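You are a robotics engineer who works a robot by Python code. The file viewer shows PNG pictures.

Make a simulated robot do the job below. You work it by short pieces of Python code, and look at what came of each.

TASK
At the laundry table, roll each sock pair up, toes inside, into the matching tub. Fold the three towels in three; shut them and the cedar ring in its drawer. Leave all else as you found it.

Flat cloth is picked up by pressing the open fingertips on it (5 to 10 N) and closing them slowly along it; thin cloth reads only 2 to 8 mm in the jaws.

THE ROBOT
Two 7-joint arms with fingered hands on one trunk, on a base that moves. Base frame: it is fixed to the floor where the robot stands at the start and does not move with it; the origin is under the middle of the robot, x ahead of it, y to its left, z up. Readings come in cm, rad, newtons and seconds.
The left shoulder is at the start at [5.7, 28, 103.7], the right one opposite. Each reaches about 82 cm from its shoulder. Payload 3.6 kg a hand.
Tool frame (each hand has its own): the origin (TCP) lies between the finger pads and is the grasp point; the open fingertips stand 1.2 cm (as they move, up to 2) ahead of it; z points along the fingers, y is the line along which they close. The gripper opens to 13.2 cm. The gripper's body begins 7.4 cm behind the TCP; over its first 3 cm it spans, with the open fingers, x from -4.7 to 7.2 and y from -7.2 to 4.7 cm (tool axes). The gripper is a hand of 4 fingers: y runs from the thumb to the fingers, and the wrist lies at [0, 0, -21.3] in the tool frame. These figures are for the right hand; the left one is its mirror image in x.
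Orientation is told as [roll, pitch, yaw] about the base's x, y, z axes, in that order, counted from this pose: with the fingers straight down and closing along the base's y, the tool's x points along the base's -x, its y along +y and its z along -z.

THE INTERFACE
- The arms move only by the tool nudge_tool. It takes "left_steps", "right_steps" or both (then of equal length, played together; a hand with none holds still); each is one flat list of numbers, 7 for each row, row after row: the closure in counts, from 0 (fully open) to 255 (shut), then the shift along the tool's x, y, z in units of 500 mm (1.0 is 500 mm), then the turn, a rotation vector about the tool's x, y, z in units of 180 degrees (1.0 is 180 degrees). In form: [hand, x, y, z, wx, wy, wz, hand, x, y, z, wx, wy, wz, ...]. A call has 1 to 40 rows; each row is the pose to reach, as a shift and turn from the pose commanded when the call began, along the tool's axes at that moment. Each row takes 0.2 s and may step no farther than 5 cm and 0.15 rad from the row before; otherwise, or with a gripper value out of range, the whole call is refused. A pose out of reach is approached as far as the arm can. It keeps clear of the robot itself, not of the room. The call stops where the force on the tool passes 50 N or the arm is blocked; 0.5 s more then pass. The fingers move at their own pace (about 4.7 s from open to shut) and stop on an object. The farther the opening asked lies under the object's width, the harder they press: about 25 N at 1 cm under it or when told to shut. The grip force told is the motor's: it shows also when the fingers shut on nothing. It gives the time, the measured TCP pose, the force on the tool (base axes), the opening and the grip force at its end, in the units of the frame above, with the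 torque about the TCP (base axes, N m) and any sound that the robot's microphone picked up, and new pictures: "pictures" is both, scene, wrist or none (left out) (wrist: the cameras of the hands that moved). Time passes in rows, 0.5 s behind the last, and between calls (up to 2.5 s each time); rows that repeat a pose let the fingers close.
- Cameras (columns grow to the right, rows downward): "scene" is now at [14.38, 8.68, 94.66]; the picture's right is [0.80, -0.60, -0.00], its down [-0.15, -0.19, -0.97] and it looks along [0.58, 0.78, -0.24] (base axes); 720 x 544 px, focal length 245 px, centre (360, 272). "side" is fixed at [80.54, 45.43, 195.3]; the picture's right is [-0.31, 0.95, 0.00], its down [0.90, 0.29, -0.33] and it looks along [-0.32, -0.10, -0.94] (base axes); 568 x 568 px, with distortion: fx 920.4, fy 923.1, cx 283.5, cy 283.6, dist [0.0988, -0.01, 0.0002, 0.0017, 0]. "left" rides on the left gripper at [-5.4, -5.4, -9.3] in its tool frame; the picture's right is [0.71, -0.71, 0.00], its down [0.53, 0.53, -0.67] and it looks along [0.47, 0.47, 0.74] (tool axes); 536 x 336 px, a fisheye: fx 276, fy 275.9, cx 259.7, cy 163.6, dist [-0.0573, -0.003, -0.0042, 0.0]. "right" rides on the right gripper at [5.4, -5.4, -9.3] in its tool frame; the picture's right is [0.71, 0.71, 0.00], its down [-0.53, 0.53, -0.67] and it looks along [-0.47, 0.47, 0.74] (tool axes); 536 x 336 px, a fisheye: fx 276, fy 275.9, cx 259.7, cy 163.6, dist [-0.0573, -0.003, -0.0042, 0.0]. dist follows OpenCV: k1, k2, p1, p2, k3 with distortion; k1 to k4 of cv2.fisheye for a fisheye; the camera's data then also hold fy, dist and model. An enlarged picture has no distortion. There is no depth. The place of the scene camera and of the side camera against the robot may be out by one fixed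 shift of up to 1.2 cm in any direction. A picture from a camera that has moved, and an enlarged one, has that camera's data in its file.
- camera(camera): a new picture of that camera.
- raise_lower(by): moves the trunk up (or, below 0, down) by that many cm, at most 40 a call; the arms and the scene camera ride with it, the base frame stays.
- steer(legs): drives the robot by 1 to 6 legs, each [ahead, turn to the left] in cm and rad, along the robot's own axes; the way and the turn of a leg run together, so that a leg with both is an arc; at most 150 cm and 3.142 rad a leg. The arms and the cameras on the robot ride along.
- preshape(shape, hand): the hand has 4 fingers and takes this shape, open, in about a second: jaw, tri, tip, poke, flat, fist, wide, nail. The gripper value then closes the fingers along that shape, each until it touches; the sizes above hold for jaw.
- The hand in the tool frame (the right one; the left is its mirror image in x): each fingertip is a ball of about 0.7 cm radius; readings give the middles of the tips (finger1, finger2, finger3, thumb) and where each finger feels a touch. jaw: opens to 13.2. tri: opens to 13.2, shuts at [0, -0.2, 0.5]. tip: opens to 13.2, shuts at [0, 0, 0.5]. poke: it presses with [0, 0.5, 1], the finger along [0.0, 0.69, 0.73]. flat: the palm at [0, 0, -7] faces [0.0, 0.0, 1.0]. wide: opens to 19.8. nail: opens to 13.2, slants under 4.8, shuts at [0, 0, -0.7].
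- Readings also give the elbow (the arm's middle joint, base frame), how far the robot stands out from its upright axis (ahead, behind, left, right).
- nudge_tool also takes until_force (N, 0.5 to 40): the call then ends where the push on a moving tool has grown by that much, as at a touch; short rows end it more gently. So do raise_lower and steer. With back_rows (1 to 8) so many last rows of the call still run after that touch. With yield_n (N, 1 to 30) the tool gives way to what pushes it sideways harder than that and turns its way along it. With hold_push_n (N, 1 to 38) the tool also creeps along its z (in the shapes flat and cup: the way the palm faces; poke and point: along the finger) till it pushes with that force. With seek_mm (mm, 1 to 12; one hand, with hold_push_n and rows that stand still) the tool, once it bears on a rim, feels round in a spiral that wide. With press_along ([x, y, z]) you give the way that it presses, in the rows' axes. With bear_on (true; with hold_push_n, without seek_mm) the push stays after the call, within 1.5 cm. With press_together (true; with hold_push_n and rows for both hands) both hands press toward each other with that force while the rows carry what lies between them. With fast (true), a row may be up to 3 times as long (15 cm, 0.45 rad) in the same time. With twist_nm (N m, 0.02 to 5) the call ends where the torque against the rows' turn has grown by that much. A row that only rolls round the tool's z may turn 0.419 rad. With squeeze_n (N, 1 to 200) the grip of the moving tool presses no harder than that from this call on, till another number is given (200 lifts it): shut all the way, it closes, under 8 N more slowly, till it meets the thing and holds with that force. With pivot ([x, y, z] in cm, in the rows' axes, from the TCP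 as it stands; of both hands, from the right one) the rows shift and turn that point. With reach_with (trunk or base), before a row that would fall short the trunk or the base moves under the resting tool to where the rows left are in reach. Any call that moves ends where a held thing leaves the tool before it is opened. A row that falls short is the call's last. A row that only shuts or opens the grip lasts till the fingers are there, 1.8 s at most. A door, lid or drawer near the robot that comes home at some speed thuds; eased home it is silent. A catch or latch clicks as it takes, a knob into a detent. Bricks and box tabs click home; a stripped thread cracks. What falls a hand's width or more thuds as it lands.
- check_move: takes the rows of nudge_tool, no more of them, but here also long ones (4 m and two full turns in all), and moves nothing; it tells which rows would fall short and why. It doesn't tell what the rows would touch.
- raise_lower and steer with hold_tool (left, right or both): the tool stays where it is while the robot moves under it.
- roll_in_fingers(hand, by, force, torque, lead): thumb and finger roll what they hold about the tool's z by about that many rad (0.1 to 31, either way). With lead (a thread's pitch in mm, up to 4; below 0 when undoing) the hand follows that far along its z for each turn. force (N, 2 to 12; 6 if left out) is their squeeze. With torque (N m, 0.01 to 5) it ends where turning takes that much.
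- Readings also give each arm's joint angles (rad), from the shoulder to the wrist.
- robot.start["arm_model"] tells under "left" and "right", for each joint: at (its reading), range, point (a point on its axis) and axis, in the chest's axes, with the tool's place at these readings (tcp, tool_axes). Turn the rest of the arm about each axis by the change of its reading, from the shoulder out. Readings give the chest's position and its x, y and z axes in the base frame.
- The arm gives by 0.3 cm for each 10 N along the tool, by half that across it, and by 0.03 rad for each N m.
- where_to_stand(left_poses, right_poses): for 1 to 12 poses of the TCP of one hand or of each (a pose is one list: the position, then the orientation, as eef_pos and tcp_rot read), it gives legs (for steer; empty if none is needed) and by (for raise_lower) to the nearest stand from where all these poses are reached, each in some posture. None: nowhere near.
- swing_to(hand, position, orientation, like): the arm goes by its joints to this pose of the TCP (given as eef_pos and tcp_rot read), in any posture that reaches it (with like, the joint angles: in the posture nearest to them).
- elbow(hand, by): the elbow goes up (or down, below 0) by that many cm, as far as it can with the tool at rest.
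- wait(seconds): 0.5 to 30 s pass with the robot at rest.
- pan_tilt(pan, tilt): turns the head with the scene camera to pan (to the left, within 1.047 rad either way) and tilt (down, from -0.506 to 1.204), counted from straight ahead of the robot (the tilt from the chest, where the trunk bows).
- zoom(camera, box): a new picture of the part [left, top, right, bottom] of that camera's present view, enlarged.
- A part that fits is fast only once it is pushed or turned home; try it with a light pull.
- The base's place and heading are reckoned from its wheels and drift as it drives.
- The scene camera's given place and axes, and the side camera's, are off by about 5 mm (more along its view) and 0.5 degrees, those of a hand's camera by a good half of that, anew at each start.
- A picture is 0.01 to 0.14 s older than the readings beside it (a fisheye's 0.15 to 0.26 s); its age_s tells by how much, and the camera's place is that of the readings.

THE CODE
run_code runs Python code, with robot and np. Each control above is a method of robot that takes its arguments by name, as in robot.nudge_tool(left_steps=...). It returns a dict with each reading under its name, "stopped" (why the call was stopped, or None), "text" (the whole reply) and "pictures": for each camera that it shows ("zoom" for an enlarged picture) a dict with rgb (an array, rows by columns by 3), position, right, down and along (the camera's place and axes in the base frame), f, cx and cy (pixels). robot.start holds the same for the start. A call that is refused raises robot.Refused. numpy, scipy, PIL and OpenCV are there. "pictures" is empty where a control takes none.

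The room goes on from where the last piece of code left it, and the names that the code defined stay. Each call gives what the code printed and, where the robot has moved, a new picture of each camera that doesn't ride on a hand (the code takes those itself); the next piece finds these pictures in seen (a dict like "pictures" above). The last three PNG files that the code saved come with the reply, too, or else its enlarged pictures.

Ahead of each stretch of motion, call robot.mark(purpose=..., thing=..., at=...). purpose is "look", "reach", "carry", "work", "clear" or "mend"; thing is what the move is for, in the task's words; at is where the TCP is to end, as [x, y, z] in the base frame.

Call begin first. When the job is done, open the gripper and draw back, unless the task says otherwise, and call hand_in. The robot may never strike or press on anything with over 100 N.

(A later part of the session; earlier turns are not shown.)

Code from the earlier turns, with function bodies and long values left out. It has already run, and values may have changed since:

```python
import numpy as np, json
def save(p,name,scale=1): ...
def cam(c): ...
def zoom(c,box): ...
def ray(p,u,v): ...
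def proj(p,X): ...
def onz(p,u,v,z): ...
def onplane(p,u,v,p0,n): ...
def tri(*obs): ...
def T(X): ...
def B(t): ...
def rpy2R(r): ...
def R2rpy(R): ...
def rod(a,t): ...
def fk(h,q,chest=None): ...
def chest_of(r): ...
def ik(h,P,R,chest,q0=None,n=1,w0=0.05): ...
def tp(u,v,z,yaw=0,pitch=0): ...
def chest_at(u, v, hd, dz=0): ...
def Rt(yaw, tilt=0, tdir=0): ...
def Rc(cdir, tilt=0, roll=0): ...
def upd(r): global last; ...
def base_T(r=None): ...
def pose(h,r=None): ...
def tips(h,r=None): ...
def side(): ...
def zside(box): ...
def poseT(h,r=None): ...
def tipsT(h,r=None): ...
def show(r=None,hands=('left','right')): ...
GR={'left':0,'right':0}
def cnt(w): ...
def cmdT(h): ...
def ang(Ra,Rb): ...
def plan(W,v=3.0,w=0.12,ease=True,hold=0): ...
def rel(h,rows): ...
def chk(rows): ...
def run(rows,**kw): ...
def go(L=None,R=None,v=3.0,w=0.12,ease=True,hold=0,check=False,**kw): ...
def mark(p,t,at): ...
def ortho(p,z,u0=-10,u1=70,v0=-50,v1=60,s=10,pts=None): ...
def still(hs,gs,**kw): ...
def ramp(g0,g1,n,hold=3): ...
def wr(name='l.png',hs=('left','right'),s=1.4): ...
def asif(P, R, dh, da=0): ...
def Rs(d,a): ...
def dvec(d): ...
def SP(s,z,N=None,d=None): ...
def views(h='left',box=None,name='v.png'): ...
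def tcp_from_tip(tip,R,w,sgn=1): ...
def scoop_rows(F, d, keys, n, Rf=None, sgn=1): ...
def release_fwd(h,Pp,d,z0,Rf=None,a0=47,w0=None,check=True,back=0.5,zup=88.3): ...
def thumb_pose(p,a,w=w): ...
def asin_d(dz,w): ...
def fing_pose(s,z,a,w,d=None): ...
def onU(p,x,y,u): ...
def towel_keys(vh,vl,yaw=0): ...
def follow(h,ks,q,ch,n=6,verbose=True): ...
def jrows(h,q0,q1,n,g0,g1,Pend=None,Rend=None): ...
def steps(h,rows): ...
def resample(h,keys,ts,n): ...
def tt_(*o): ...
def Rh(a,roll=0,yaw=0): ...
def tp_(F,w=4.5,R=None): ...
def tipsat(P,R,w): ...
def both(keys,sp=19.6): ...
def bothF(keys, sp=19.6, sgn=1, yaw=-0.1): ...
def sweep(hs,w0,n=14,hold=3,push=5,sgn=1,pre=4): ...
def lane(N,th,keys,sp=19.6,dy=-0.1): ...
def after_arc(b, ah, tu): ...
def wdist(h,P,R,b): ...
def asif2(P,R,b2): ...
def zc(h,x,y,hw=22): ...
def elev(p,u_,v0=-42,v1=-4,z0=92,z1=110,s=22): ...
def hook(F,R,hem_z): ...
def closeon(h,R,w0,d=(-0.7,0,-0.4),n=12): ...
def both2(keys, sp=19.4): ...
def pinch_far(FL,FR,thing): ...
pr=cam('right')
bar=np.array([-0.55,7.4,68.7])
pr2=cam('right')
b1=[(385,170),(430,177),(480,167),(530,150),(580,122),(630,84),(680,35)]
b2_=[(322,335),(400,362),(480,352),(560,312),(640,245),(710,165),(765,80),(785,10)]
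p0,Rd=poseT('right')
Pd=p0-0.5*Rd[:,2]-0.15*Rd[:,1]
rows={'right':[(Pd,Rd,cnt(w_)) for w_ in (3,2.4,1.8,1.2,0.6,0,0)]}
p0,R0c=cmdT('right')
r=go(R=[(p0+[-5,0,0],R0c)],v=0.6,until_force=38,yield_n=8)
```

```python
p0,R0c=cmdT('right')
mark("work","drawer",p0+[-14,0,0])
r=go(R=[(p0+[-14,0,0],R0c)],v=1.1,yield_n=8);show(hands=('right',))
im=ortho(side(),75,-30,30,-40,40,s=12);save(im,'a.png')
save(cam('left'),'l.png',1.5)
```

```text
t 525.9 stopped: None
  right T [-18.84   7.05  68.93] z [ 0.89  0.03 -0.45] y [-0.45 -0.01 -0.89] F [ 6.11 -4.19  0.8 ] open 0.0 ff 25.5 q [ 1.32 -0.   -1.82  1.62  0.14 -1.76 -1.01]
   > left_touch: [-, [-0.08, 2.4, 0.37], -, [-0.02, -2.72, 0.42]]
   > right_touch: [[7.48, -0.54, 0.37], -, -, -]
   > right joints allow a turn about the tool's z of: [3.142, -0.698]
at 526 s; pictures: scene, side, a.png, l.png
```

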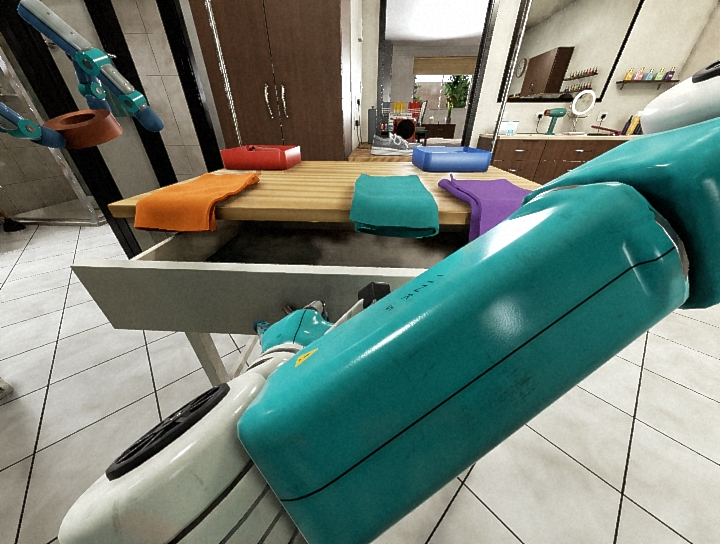

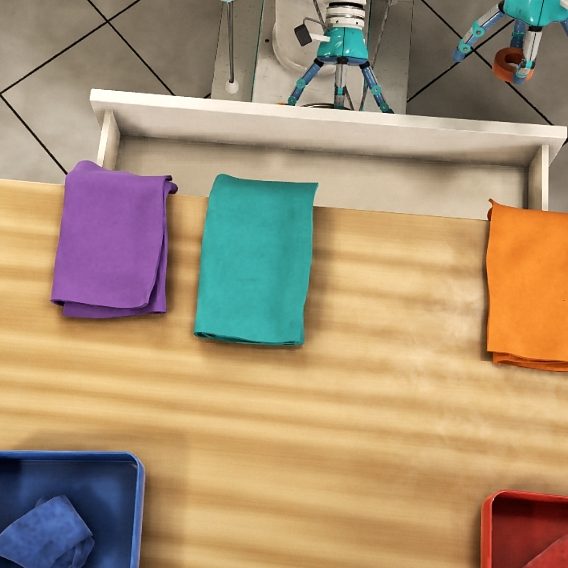

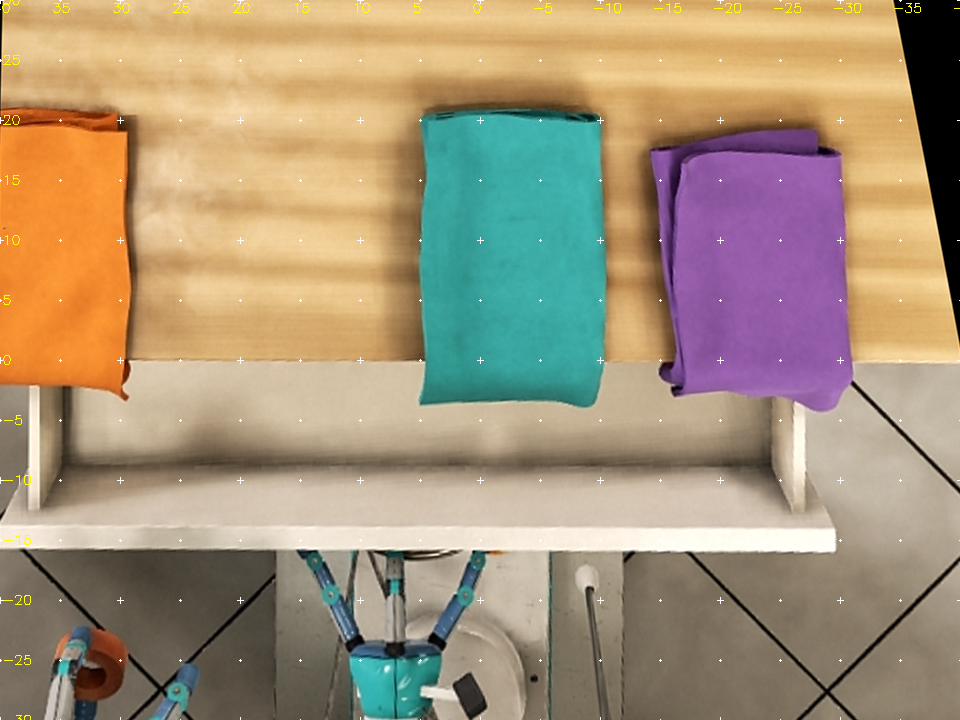

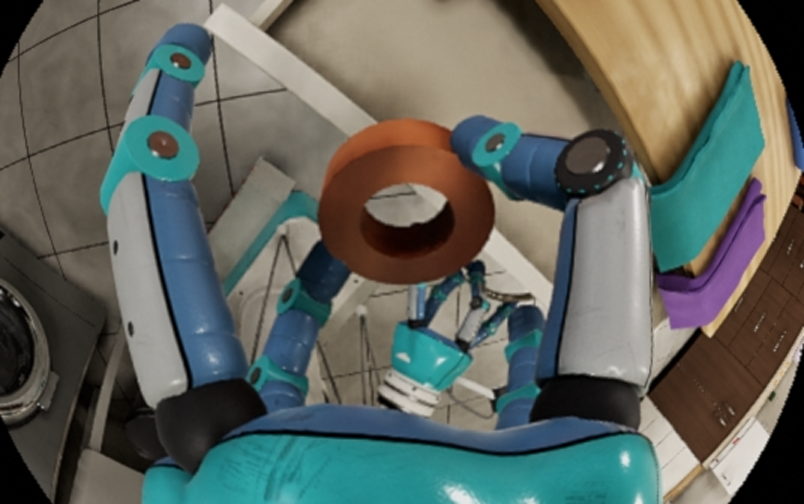

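```python
mark("work","drawer",[-37,7,68.9])
r=upd(robot.steer(legs=[[-18,0]],until_force=12));show(hands=('right',));print(base_T())
print([l for l in r['text'].split('\n') if 'stop' in l or 'sound' in l or 'heard' in l])
sd=side();im=ortho(sd,63.5,-40,10,-40,45,s=11);save(im,'a.png')
save(cam('left'),'l.png',1.5)
```

```text
t 530.8 stopped: stopped in leg 1: the force on the tool changed by as much as was asked; the commanded pose now lies on the row's line, as far along as the tool got
  right T [-34.72   6.83  68.84] z [ 0.89  0.02 -0.45] y [-0.45 -0.01 -0.89] F [ 4.95 -0.33 -0.2 ] open 0.66 ff 25.0 q [ 1.32  0.   -1.82  1.61  0.14 -1.75 -1.01]
   > left_touch: [-, [0.0, 2.29, 0.43], -, [0.0, -2.7, 0.5]]
   > right_touch: [[7.42, -0.41, 0.27], -, -, -]
   > stopped in leg 1: the force on the tool changed by as much as was asked; the commanded pose now lies on the row's line, as far along as the tool got
[-77.41   0.32   0.01]
["stopped in leg 1: the force on the tool changed by as much as was asked; the commanded pose now lies on the row's line, as far along as the tool got"]
at 531 s; pictures: scene, side, a.png, l.png
```

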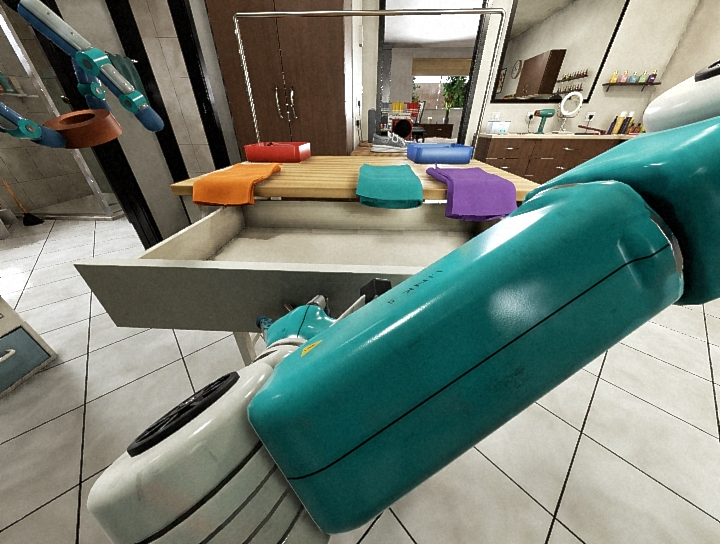

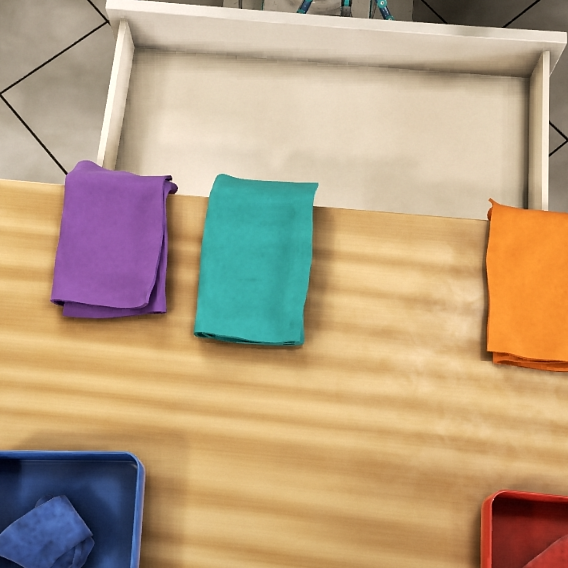

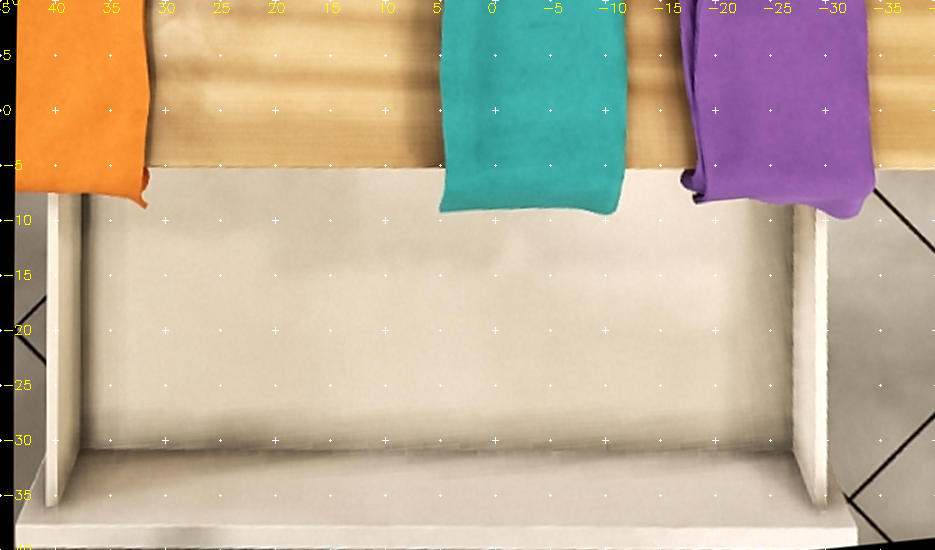

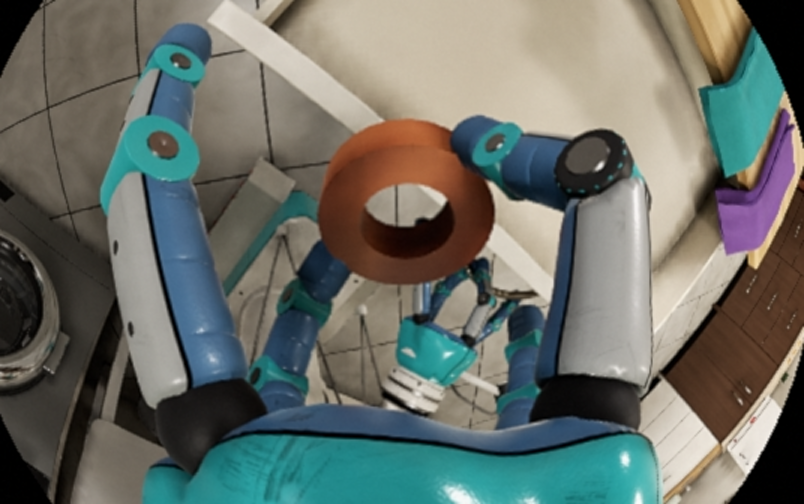

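```python
ps=cam('scene');zq=zoom('scene',[60,170,300,350]);save(zq,'a.png',1.5)
zd=zside([470,10,568,108]);zd2=zside([90,0,188,98]);save(np.hstack([zd2['rgb'],zd['rgb']]),'b.png')
pl=cam('left');save(pl,'l.png',2)
print(T(ps['position']),T(pl['position']))
```

```text
[-59.26   1.27  91.73] [-30.2   34.85 101.46]
at 531 s; pictures: a.png, b.png, l.png
```

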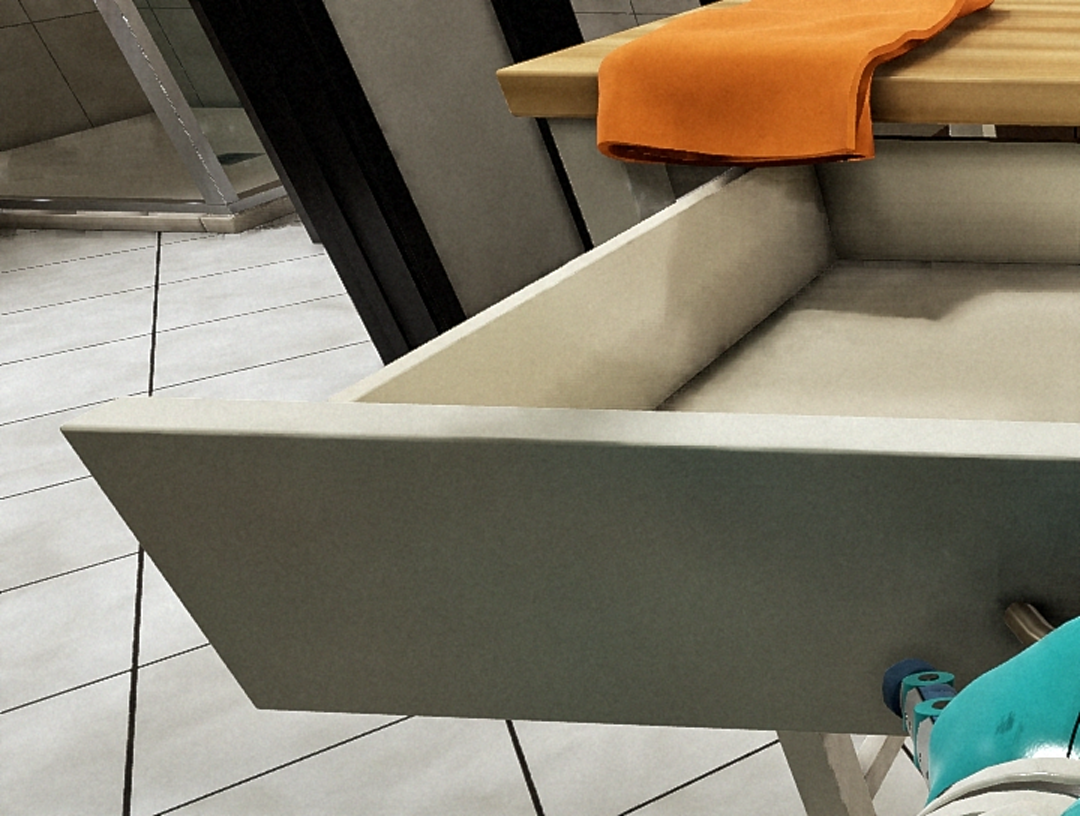

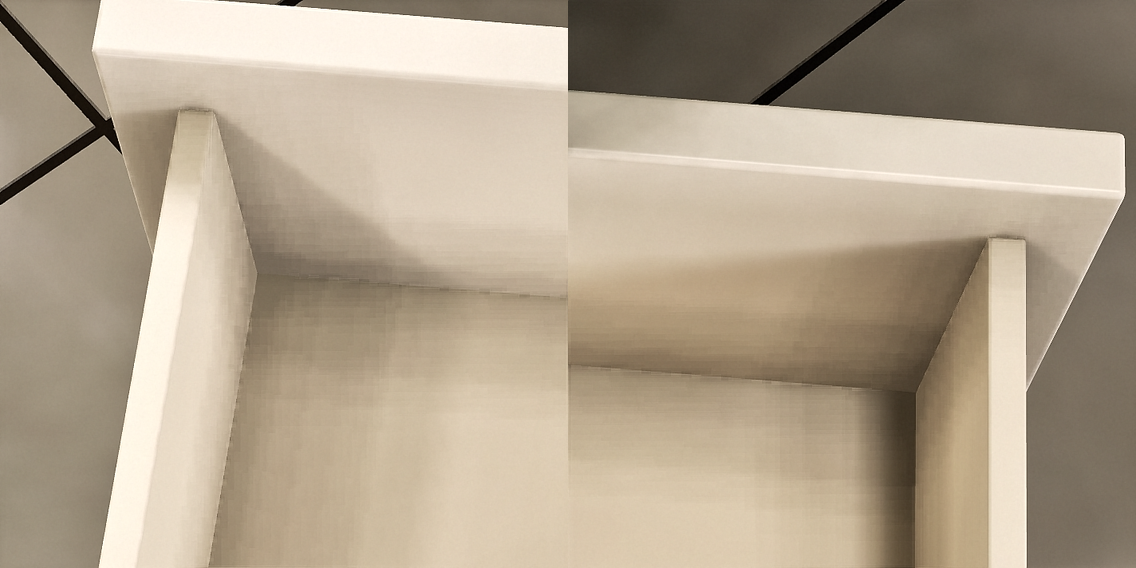

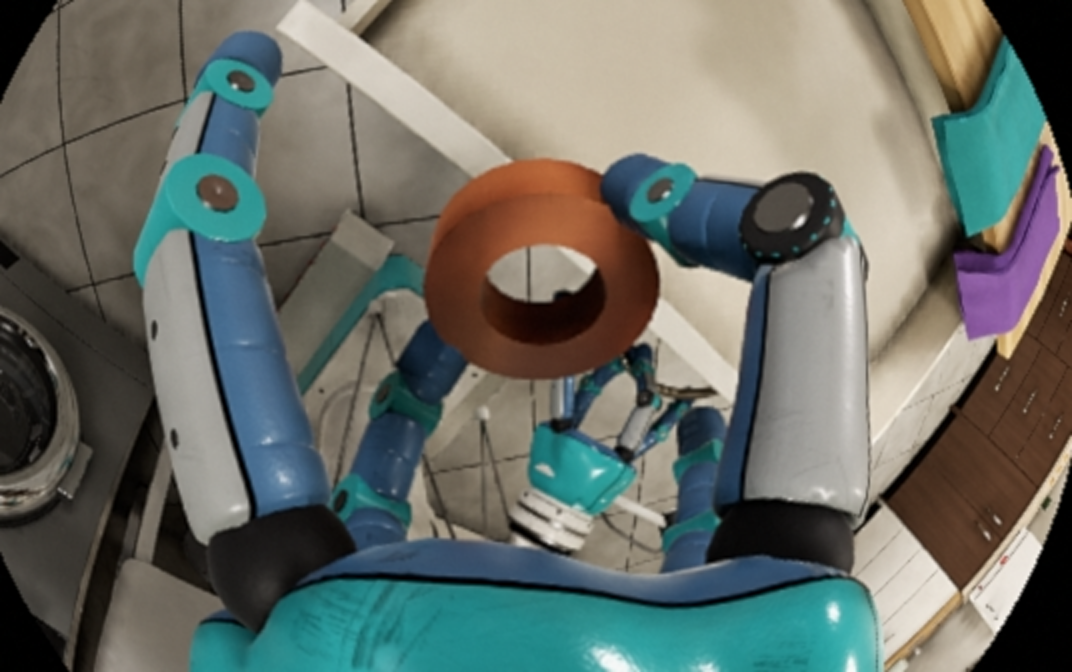

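```python
print('outer top-left: scene+left',tt_((zq,61/1.5,429/1.5),(pl,278/2,27/2)),' scene+side',tt_((zq,61/1.5,429/1.5),(zd,1122-568,134)))
print('inner top-left: scene+side',tt_((zq,122/1.5,397/1.5),(zd,1124-568,191)))
for z_ in (74.5,75,75.5): print(z_,'side inner top L,R',T(onz(zd,1124-568,191,z_)).round(1),T(onz(zd2,94,50,z_)).round(1),'left cam',T(onz(pl,278/2,27/2,z_)).round(1),T(onz(pl,303/2,0,z_)).round(1))
ui=T(onz(zd,1124-568,191,75))[0]
print('wall top inner',onU(zd,988-568,240,ui).round(1),onU(zd2,213,112,ui).round(1),'floor corners',onU(zd,917-568,392,ui).round(1),onU(zd2,257,272,ui).round(1))
for z_ in (63,64,65): print(z_,'back-left floor corner',T(onz(zq,836/1.5,261/1.5,z_)).round(1),T(onz(zq,1080/1.5,264/1.5,z_)).round(1))
print(T(onz(zq,497/1.5,70/1.5,77.7)).round(1),T(onz(zq,1000/1.5,82/1.5,77.7)).round(1))
```

```text
outer top-left: scene+left (array([-32.3,  41. ,  75.2]), array([1.04, 1.04]))  scene+side (array([-32.6,  41.1,  74.8]), array([0.95, 0.95]))
inner top-left: scene+side (array([-30.7,  41.1,  74.9]), array([0.94, 0.94]))
74.5 side inner top L,R [-30.1  40.5  74.5] [-30.3 -29.6  74.5] left cam [-31.5  40.5  74.5] [-29.8  40.4  74.5]
75 side inner top L,R [-29.8  40.3  75. ] [-29.9 -29.5  75. ] left cam [-31.5  40.4  75. ] [-29.8  40.3  75. ]
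75.5 side inner top L,R [-29.4  40.2  75.5] [-29.6 -29.3  75.5] left cam [-31.5  40.3  75.5] [-29.8  40.2  75.5]
wall top inner [-29.8  37.5  72.4] [-29.8 -26.6  72.9] floor corners [-29.8  37.5  65. ] [-29.8 -26.6  65.4]
63 back-left floor corner [12.4 42.4 63. ] [12.9 25.  63. ]
64 back-left floor corner [ 9.9 41.  64. ] [10.4 24.2 64. ]
65 back-left floor corner [ 7.4 39.6 65. ] [ 7.9 23.3 65. ]
[ 3.8 54.9 77.7] [ 2.7 24.7 77.7]
at 531 s; pictures: none, as the robot has not moved
```

```python
p0,Rd=cmdT('right')
ks=dict(R=[(p0-0.3*Rd[:,2],Rd,cnt(3.4)),(p0-3.8*Rd[:,2]+[0,-0.5,0.5],Rd,cnt(3.8)),([-38.5,0,78],Rh(-58,0,0.03),cnt(5.5)),([-32,-9,84],Rh(-62,0,0),cnt(7.5))],
        L=[(None,),(None,),([-30,26,88],Rh(-14)),([-27,21,84],Rh(-7))])
rows=go(**ks,v=2.5,w=0.1,check=True)
if chk(rows).startswith('every'):
    mark("clear","drawer",[-32,-9,84])
    r=run(rows);show()
    mark("carry","cedar ring",[-16,21,84])
    r=upd(robot.steer(legs=[[11,0]]));print(base_T(),r['stopped']);show()
    sd=side();im=ortho(sd,84,-25,15,-25,40,s=14,pts=np.vstack([tipsT('left'),tipsT('right')]));save(im,'a.png')
    pl=cam('left');pr=cam('right');save(np.hstack([pl['rgb'],pr['rgb']]),'b.png',1.6)
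```

```text
18 rows: every row is in reach
left fingertips at the last pose, as now bent (base frame): [[-2.9, 50.6, 83.6], [-3.8, 42.6, 83.3], [0.5, 35.8, 83.6], [1.8, 44.0, 83.9]]
right fingertips at the last pose, as now bent (base frame): [[2.6, 5.6, 83.9], [0.5, 12.9, 84.0], [-1.1, 21.0, 83.9], [1.1, 13.0, 84.3]]
t 535.5 stopped: None
  left T [-27.05  20.92  84.04] z [ 0.12  0.   -0.99] y [-0.99  0.   -0.12] F [ 0.27 -0.17 -0.4 ] open 4.7 ff 8.1 q [ 2.05  0.93 -2.05  1.77  1.89 -0.97 -2.09]
  right T [-32.05  -8.99  84.1 ] z [ 0.88  0.   -0.47] y [-0.47 -0.   -0.88] F [-0.08 -0.8  -0.3 ] open 7.39 ff 0.0 q [ 1.49  0.65 -1.62  2.33  0.29 -1.84 -1.13]
   > left_touch: [-, [0.0, 2.28, 0.48], -, [0.06, -2.62, 0.5]]
   > left joints allow a turn about the tool's z of: [0.873, -5.411]
   > right joints allow a turn about the tool's z of: [4.363, -2.793]
[-66.22   0.74   0.  ] None
t 536.9 stopped: None
  left T [-15.75  21.07  83.92] z [ 0.12  0.   -0.99] y [-0.99  0.   -0.12] F [ 0.53  0.08 -0.3 ] open 4.7 ff 7.7 q [ 2.05  0.94 -2.05  1.77  1.89 -0.97 -2.1 ]
  right T [-20.81  -8.87  83.98] z [ 0.88  0.   -0.47] y [-0.47 -0.   -0.88] F [-0.09 -0.39 -0.3 ] open 7.42 ff 0.1 q [ 1.49  0.64 -1.62  2.33  0.29 -1.84 -1.13]
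   > left_touch: [-, [-0.01, 2.31, 0.39], -, [0.01, -2.62, 0.48]]
at 537 s; pictures: scene, side, a.png, b.png
```

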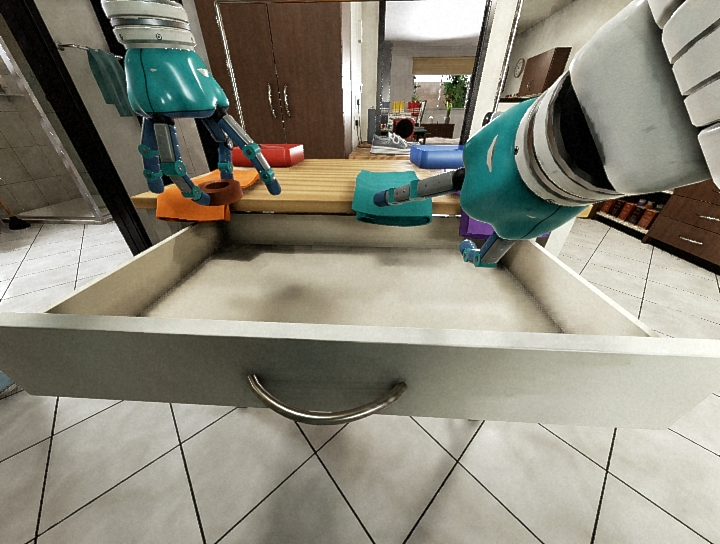

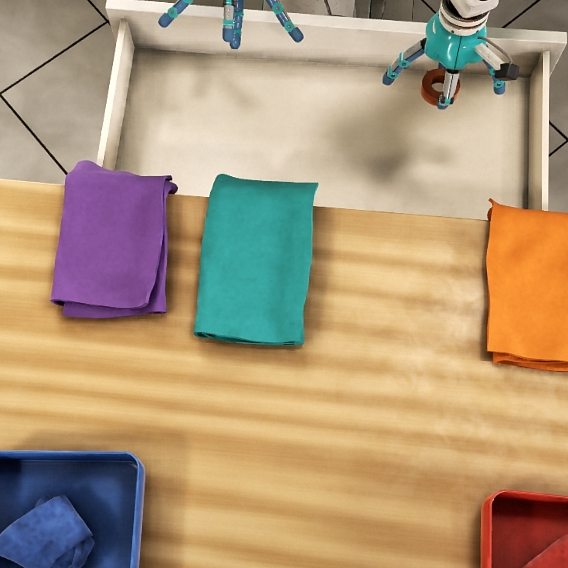

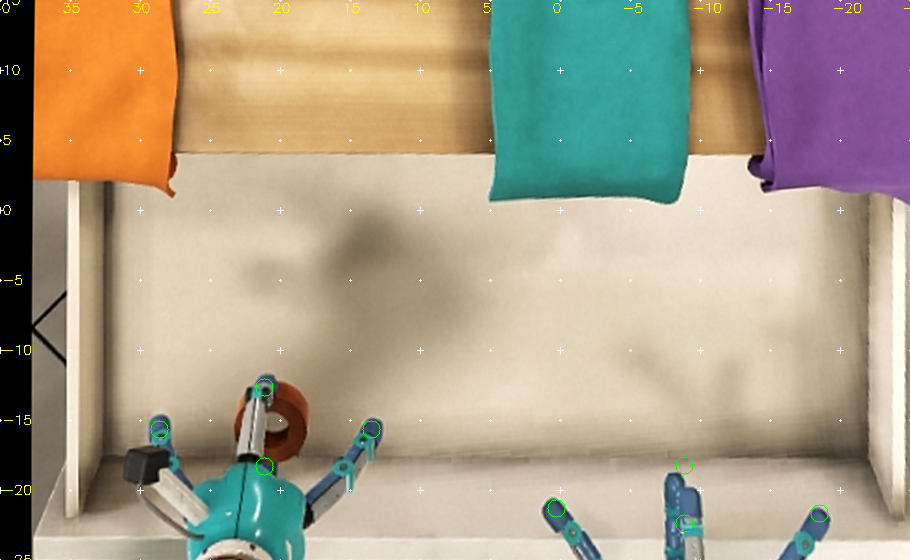

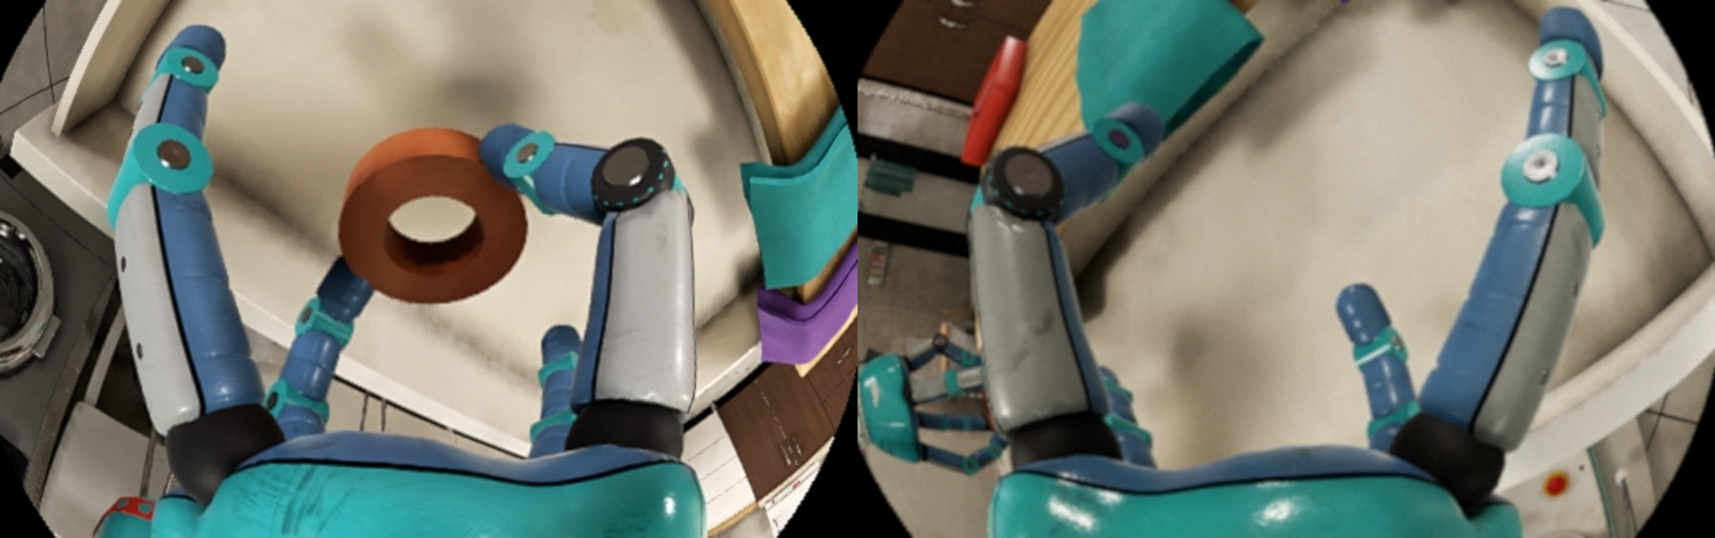

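```python
show()
ps=side(); pc=cam('scene')
save(ps,'s_side.png',2); save(pc,'s_scene.png',2)
print(GR)
```

```text
t 536.9 stopped: None
  left T [-15.75  21.07  83.92] z [ 0.12  0.   -0.99] y [-0.99  0.   -0.12] F [ 0.53  0.08 -0.3 ] open 4.7 ff 7.7 q [ 2.05  0.94 -2.05  1.77  1.89 -0.97 -2.1 ]
  right T [-20.81  -8.87  83.98] z [ 0.88  0.   -0.47] y [-0.47 -0.   -0.88] F [-0.09 -0.39 -0.3 ] open 7.42 ff 0.1 q [ 1.49  0.64 -1.62  2.33  0.29 -1.84 -1.13]
   > left_touch: [-, [-0.01, 2.31, 0.39], -, [0.01, -2.62, 0.48]]
{'left': 255, 'right': 110}
at 537 s; pictures: s_side.png, s_scene.png
```

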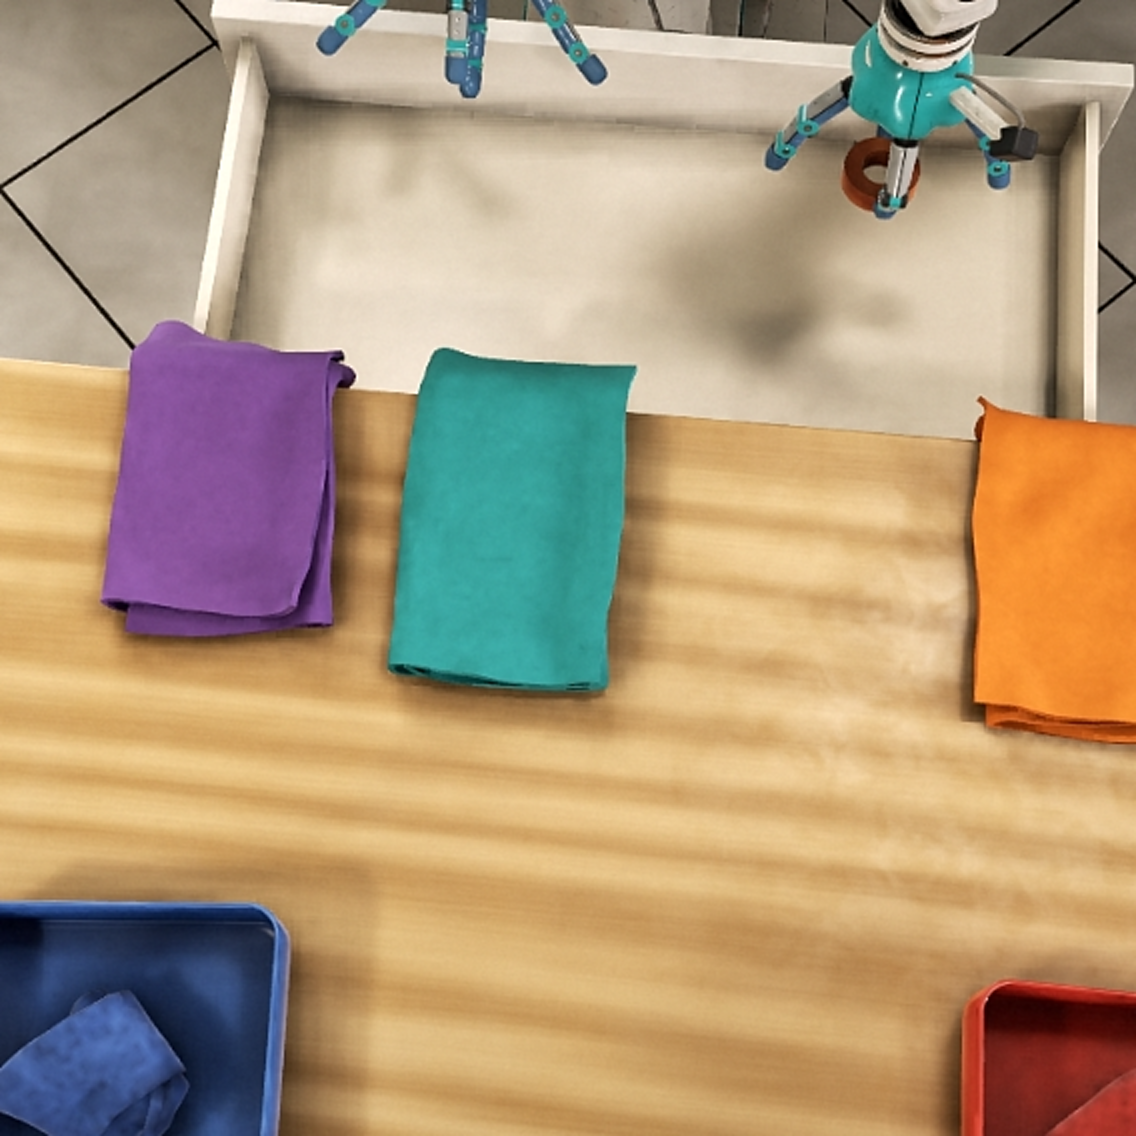

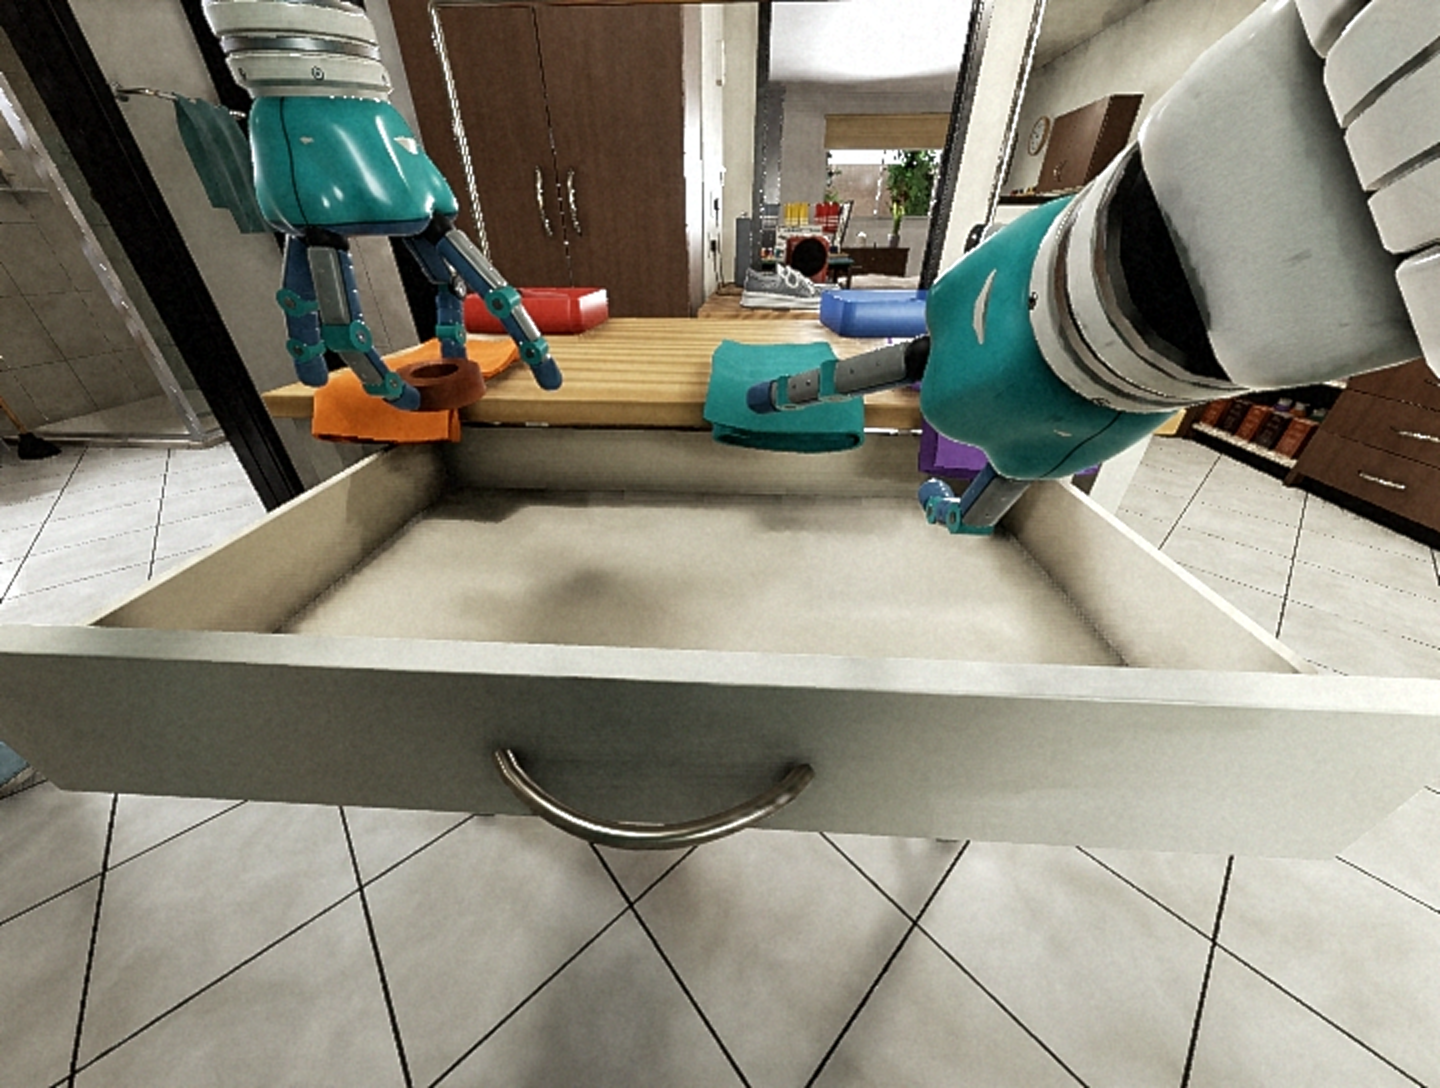

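```python
R0=Rh(0)
keys=[((-11.5,14.5,75),Rh(-2),255),((-10.5,13.2,68.2),R0,255)]
rows=go(L=keys,v=3.0,check=True)
assert chk(rows).startswith('every')
mark('carry','cedar ring',(-10.5,13.2,66.8))
r=run(rows)
print(r['stopped'])
if not r['stopped']:
    rows=plan({'left':[((-10.5,13.2,66.0),R0,255)]},v=0.3,ease=False)
    r=run(rows,until_force=2.0)
show(hands=('left',))
pl=cam('left');save(pl,'l.png',2)
save(zoom('scene',[200,180,420,346]),'z.png',1)
```

```text
19 rows: left hand would fall short: row 19 (row 19: joint 7 at its end (1 is at the shoulder); short by 0.1 cm and 0.087 rad; another posture of the arm reaches the last pose; with reach_with the robot looks for a place from which the rows are in reach)
left fingertips at the last pose, as now bent (base frame): [[12.0, 43.1, 67.4], [4.1, 44.0, 66.8], [-2.6, 39.7, 65.6], [5.5, 38.4, 66.0]]
Traceback (most recent call last):
  File "code179", line 4, in <module>
    assert chk(rows).startswith('every')
           ~~~~~~~~~~~~~~~~~~~~^^^^^^^^^
AssertionError
at 537 s; pictures: scene, side
```

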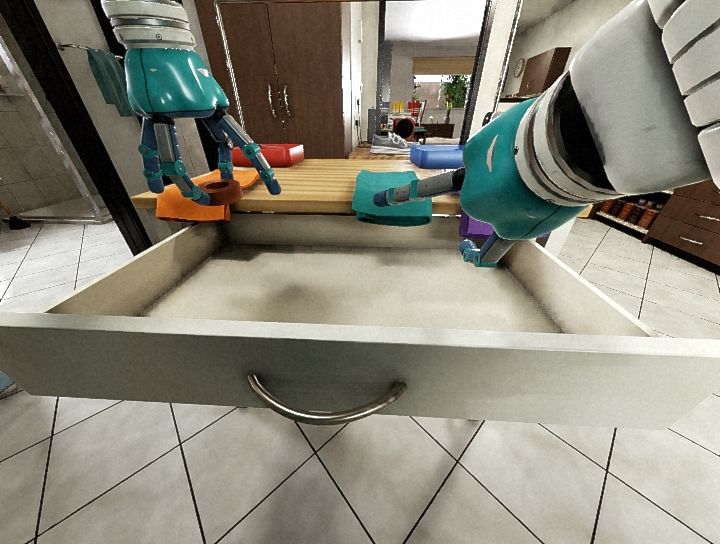

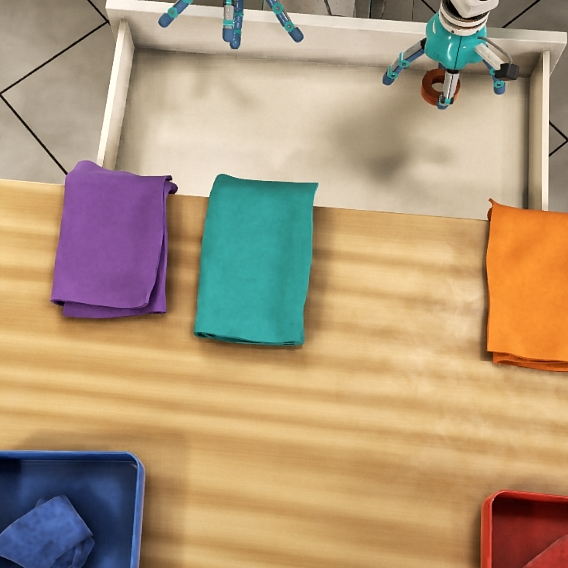

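```python
for yaw in (-0.6,-0.4,-0.2,0.2,0.4):
    for a in (0,-4):
        R0=Rh(a,0,yaw)
        keys=[((-11.5,14.5,75),Rh(a-1,0,yaw*0.8),255),((-10.5,13.2,66.0),R0,255)]
        rows=plan({'left':keys},3.0)
        print(yaw,a,chk(rows)[:130].replace('\n',' '))
pl=cam('left');save(pl,'l.png',2)
```

```text
-0.6 0 every row is in reach left fingertips at the last pose, as now bent (base frame): [[11.2, 51.2, 66.1], [3.4, 52.1, 64.6], [-3.2, 4
-0.6 -4 left hand would fall short: row 10, 11, 12, 13, 14, 15 (row 10: joint 7 at its end (1 is at the shoulder); short by 0.7 cm and 0.0
-0.4 0 left hand would fall short: row 8, 9, 10, 11, 12, 13, 14, 15, 16 (row 8: joint 7 at its end (1 is at the shoulder); short by 1.3 c
-0.4 -4 left hand would fall short: row 9, 10, 11, 12, 13, 14, 15, 16 (row 9: joint 7 at its end (1 is at the shoulder); short by 1.0 cm a
-0.2 0 left hand would fall short: row 14, 15, 16, 17 (row 14: joint 7 at its end (1 is at the shoulder); short by 0.7 cm and 0.157 rad; 
-0.2 -4 left hand would fall short: row 16, 17 (row 16: joint 3, 7 at its end (1 is at the shoulder); short by 0.3 cm and 0.14 rad; anothe
0.2 0 left hand would fall short: row 12, 13, 14, 15, 16, 17, 18, 19, 20 (row 12: joint 7 at its end (1 is at the shoulder); short by 0.
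0.2 -4 left hand would fall short: row 13, 14, 15, 16, 17, 18, 19, 20 (row 13: joint 7 at its end (1 is at the shoulder); short by 0.5 cm
0.4 0 left hand would fall short: row 18, 19, 20, 21 (row 18: joint 7 at its end (1 is at the shoulder); short by 0.2 cm and 0.07 rad; a
0.4 -4 left hand would fall short: row 15, 16, 17, 18, 19, 20, 21 (row 15: joint 7 at its end (1 is at the shoulder); short by 0.5 cm and
at 537 s; pictures: scene, side, l.png
```

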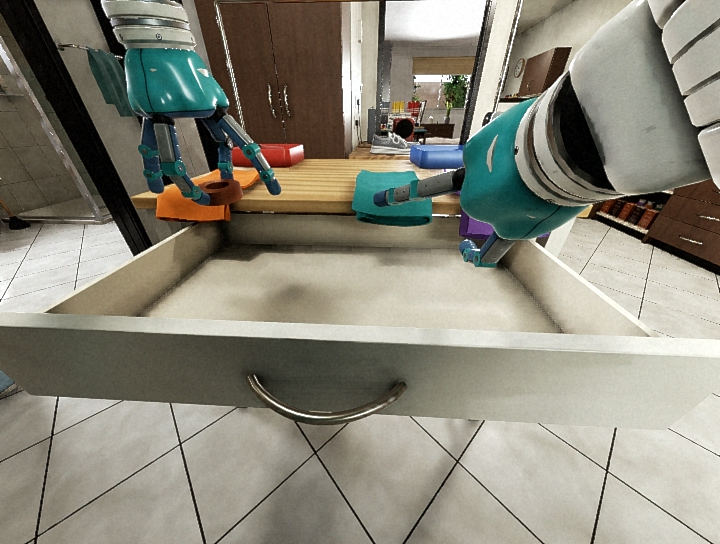

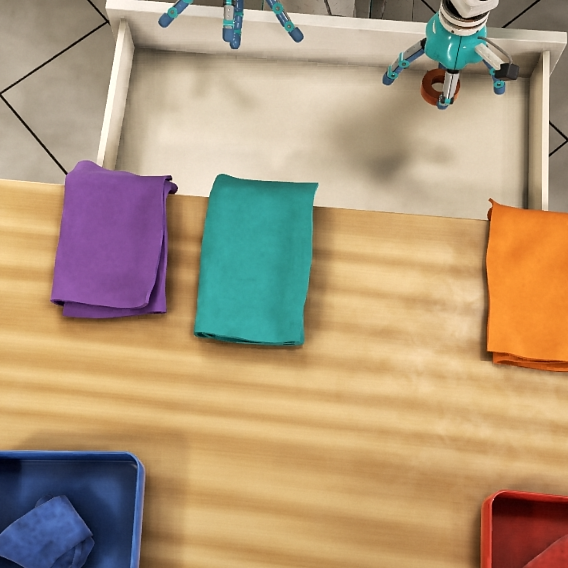

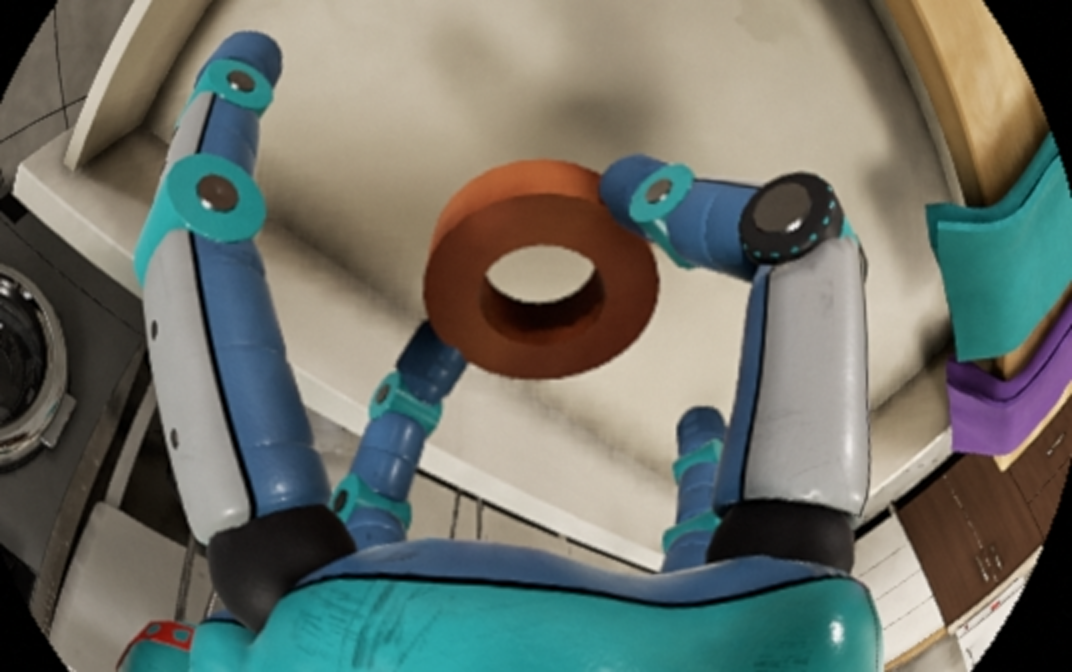

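```python
am=robot.start['arm_model']['left']
print({k:(v if k!='joints' else None) for k,v in am.items()} if isinstance(am,dict) else am)
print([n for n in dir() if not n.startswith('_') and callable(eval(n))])
```

```text
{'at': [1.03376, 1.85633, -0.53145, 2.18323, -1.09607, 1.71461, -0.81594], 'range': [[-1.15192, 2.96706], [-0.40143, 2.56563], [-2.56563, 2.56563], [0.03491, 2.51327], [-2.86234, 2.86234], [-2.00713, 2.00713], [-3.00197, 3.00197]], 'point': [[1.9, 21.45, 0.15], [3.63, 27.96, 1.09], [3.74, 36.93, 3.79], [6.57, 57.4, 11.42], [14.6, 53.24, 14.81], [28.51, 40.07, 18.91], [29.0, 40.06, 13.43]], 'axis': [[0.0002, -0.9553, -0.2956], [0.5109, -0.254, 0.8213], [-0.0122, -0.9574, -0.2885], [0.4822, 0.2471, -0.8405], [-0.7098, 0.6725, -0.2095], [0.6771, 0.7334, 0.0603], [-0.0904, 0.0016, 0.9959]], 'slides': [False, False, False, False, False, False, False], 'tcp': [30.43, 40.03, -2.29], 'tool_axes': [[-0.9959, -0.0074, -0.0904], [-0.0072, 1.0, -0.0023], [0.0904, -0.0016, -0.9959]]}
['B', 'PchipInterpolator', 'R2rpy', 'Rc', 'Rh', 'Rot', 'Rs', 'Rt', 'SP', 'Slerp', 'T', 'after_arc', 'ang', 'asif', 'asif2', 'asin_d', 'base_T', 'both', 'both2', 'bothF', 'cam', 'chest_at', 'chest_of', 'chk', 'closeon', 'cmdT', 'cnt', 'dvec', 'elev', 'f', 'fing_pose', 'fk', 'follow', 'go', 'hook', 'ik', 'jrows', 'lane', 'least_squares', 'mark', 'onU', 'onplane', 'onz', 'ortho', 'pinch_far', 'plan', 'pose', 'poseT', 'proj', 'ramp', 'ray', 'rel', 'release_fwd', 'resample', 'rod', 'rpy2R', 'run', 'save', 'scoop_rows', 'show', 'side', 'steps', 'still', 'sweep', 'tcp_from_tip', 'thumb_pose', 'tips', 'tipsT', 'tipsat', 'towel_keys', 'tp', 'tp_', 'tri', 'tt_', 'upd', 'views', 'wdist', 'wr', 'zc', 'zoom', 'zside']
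at 537 s; pictures: none, as the robot has not moved
```

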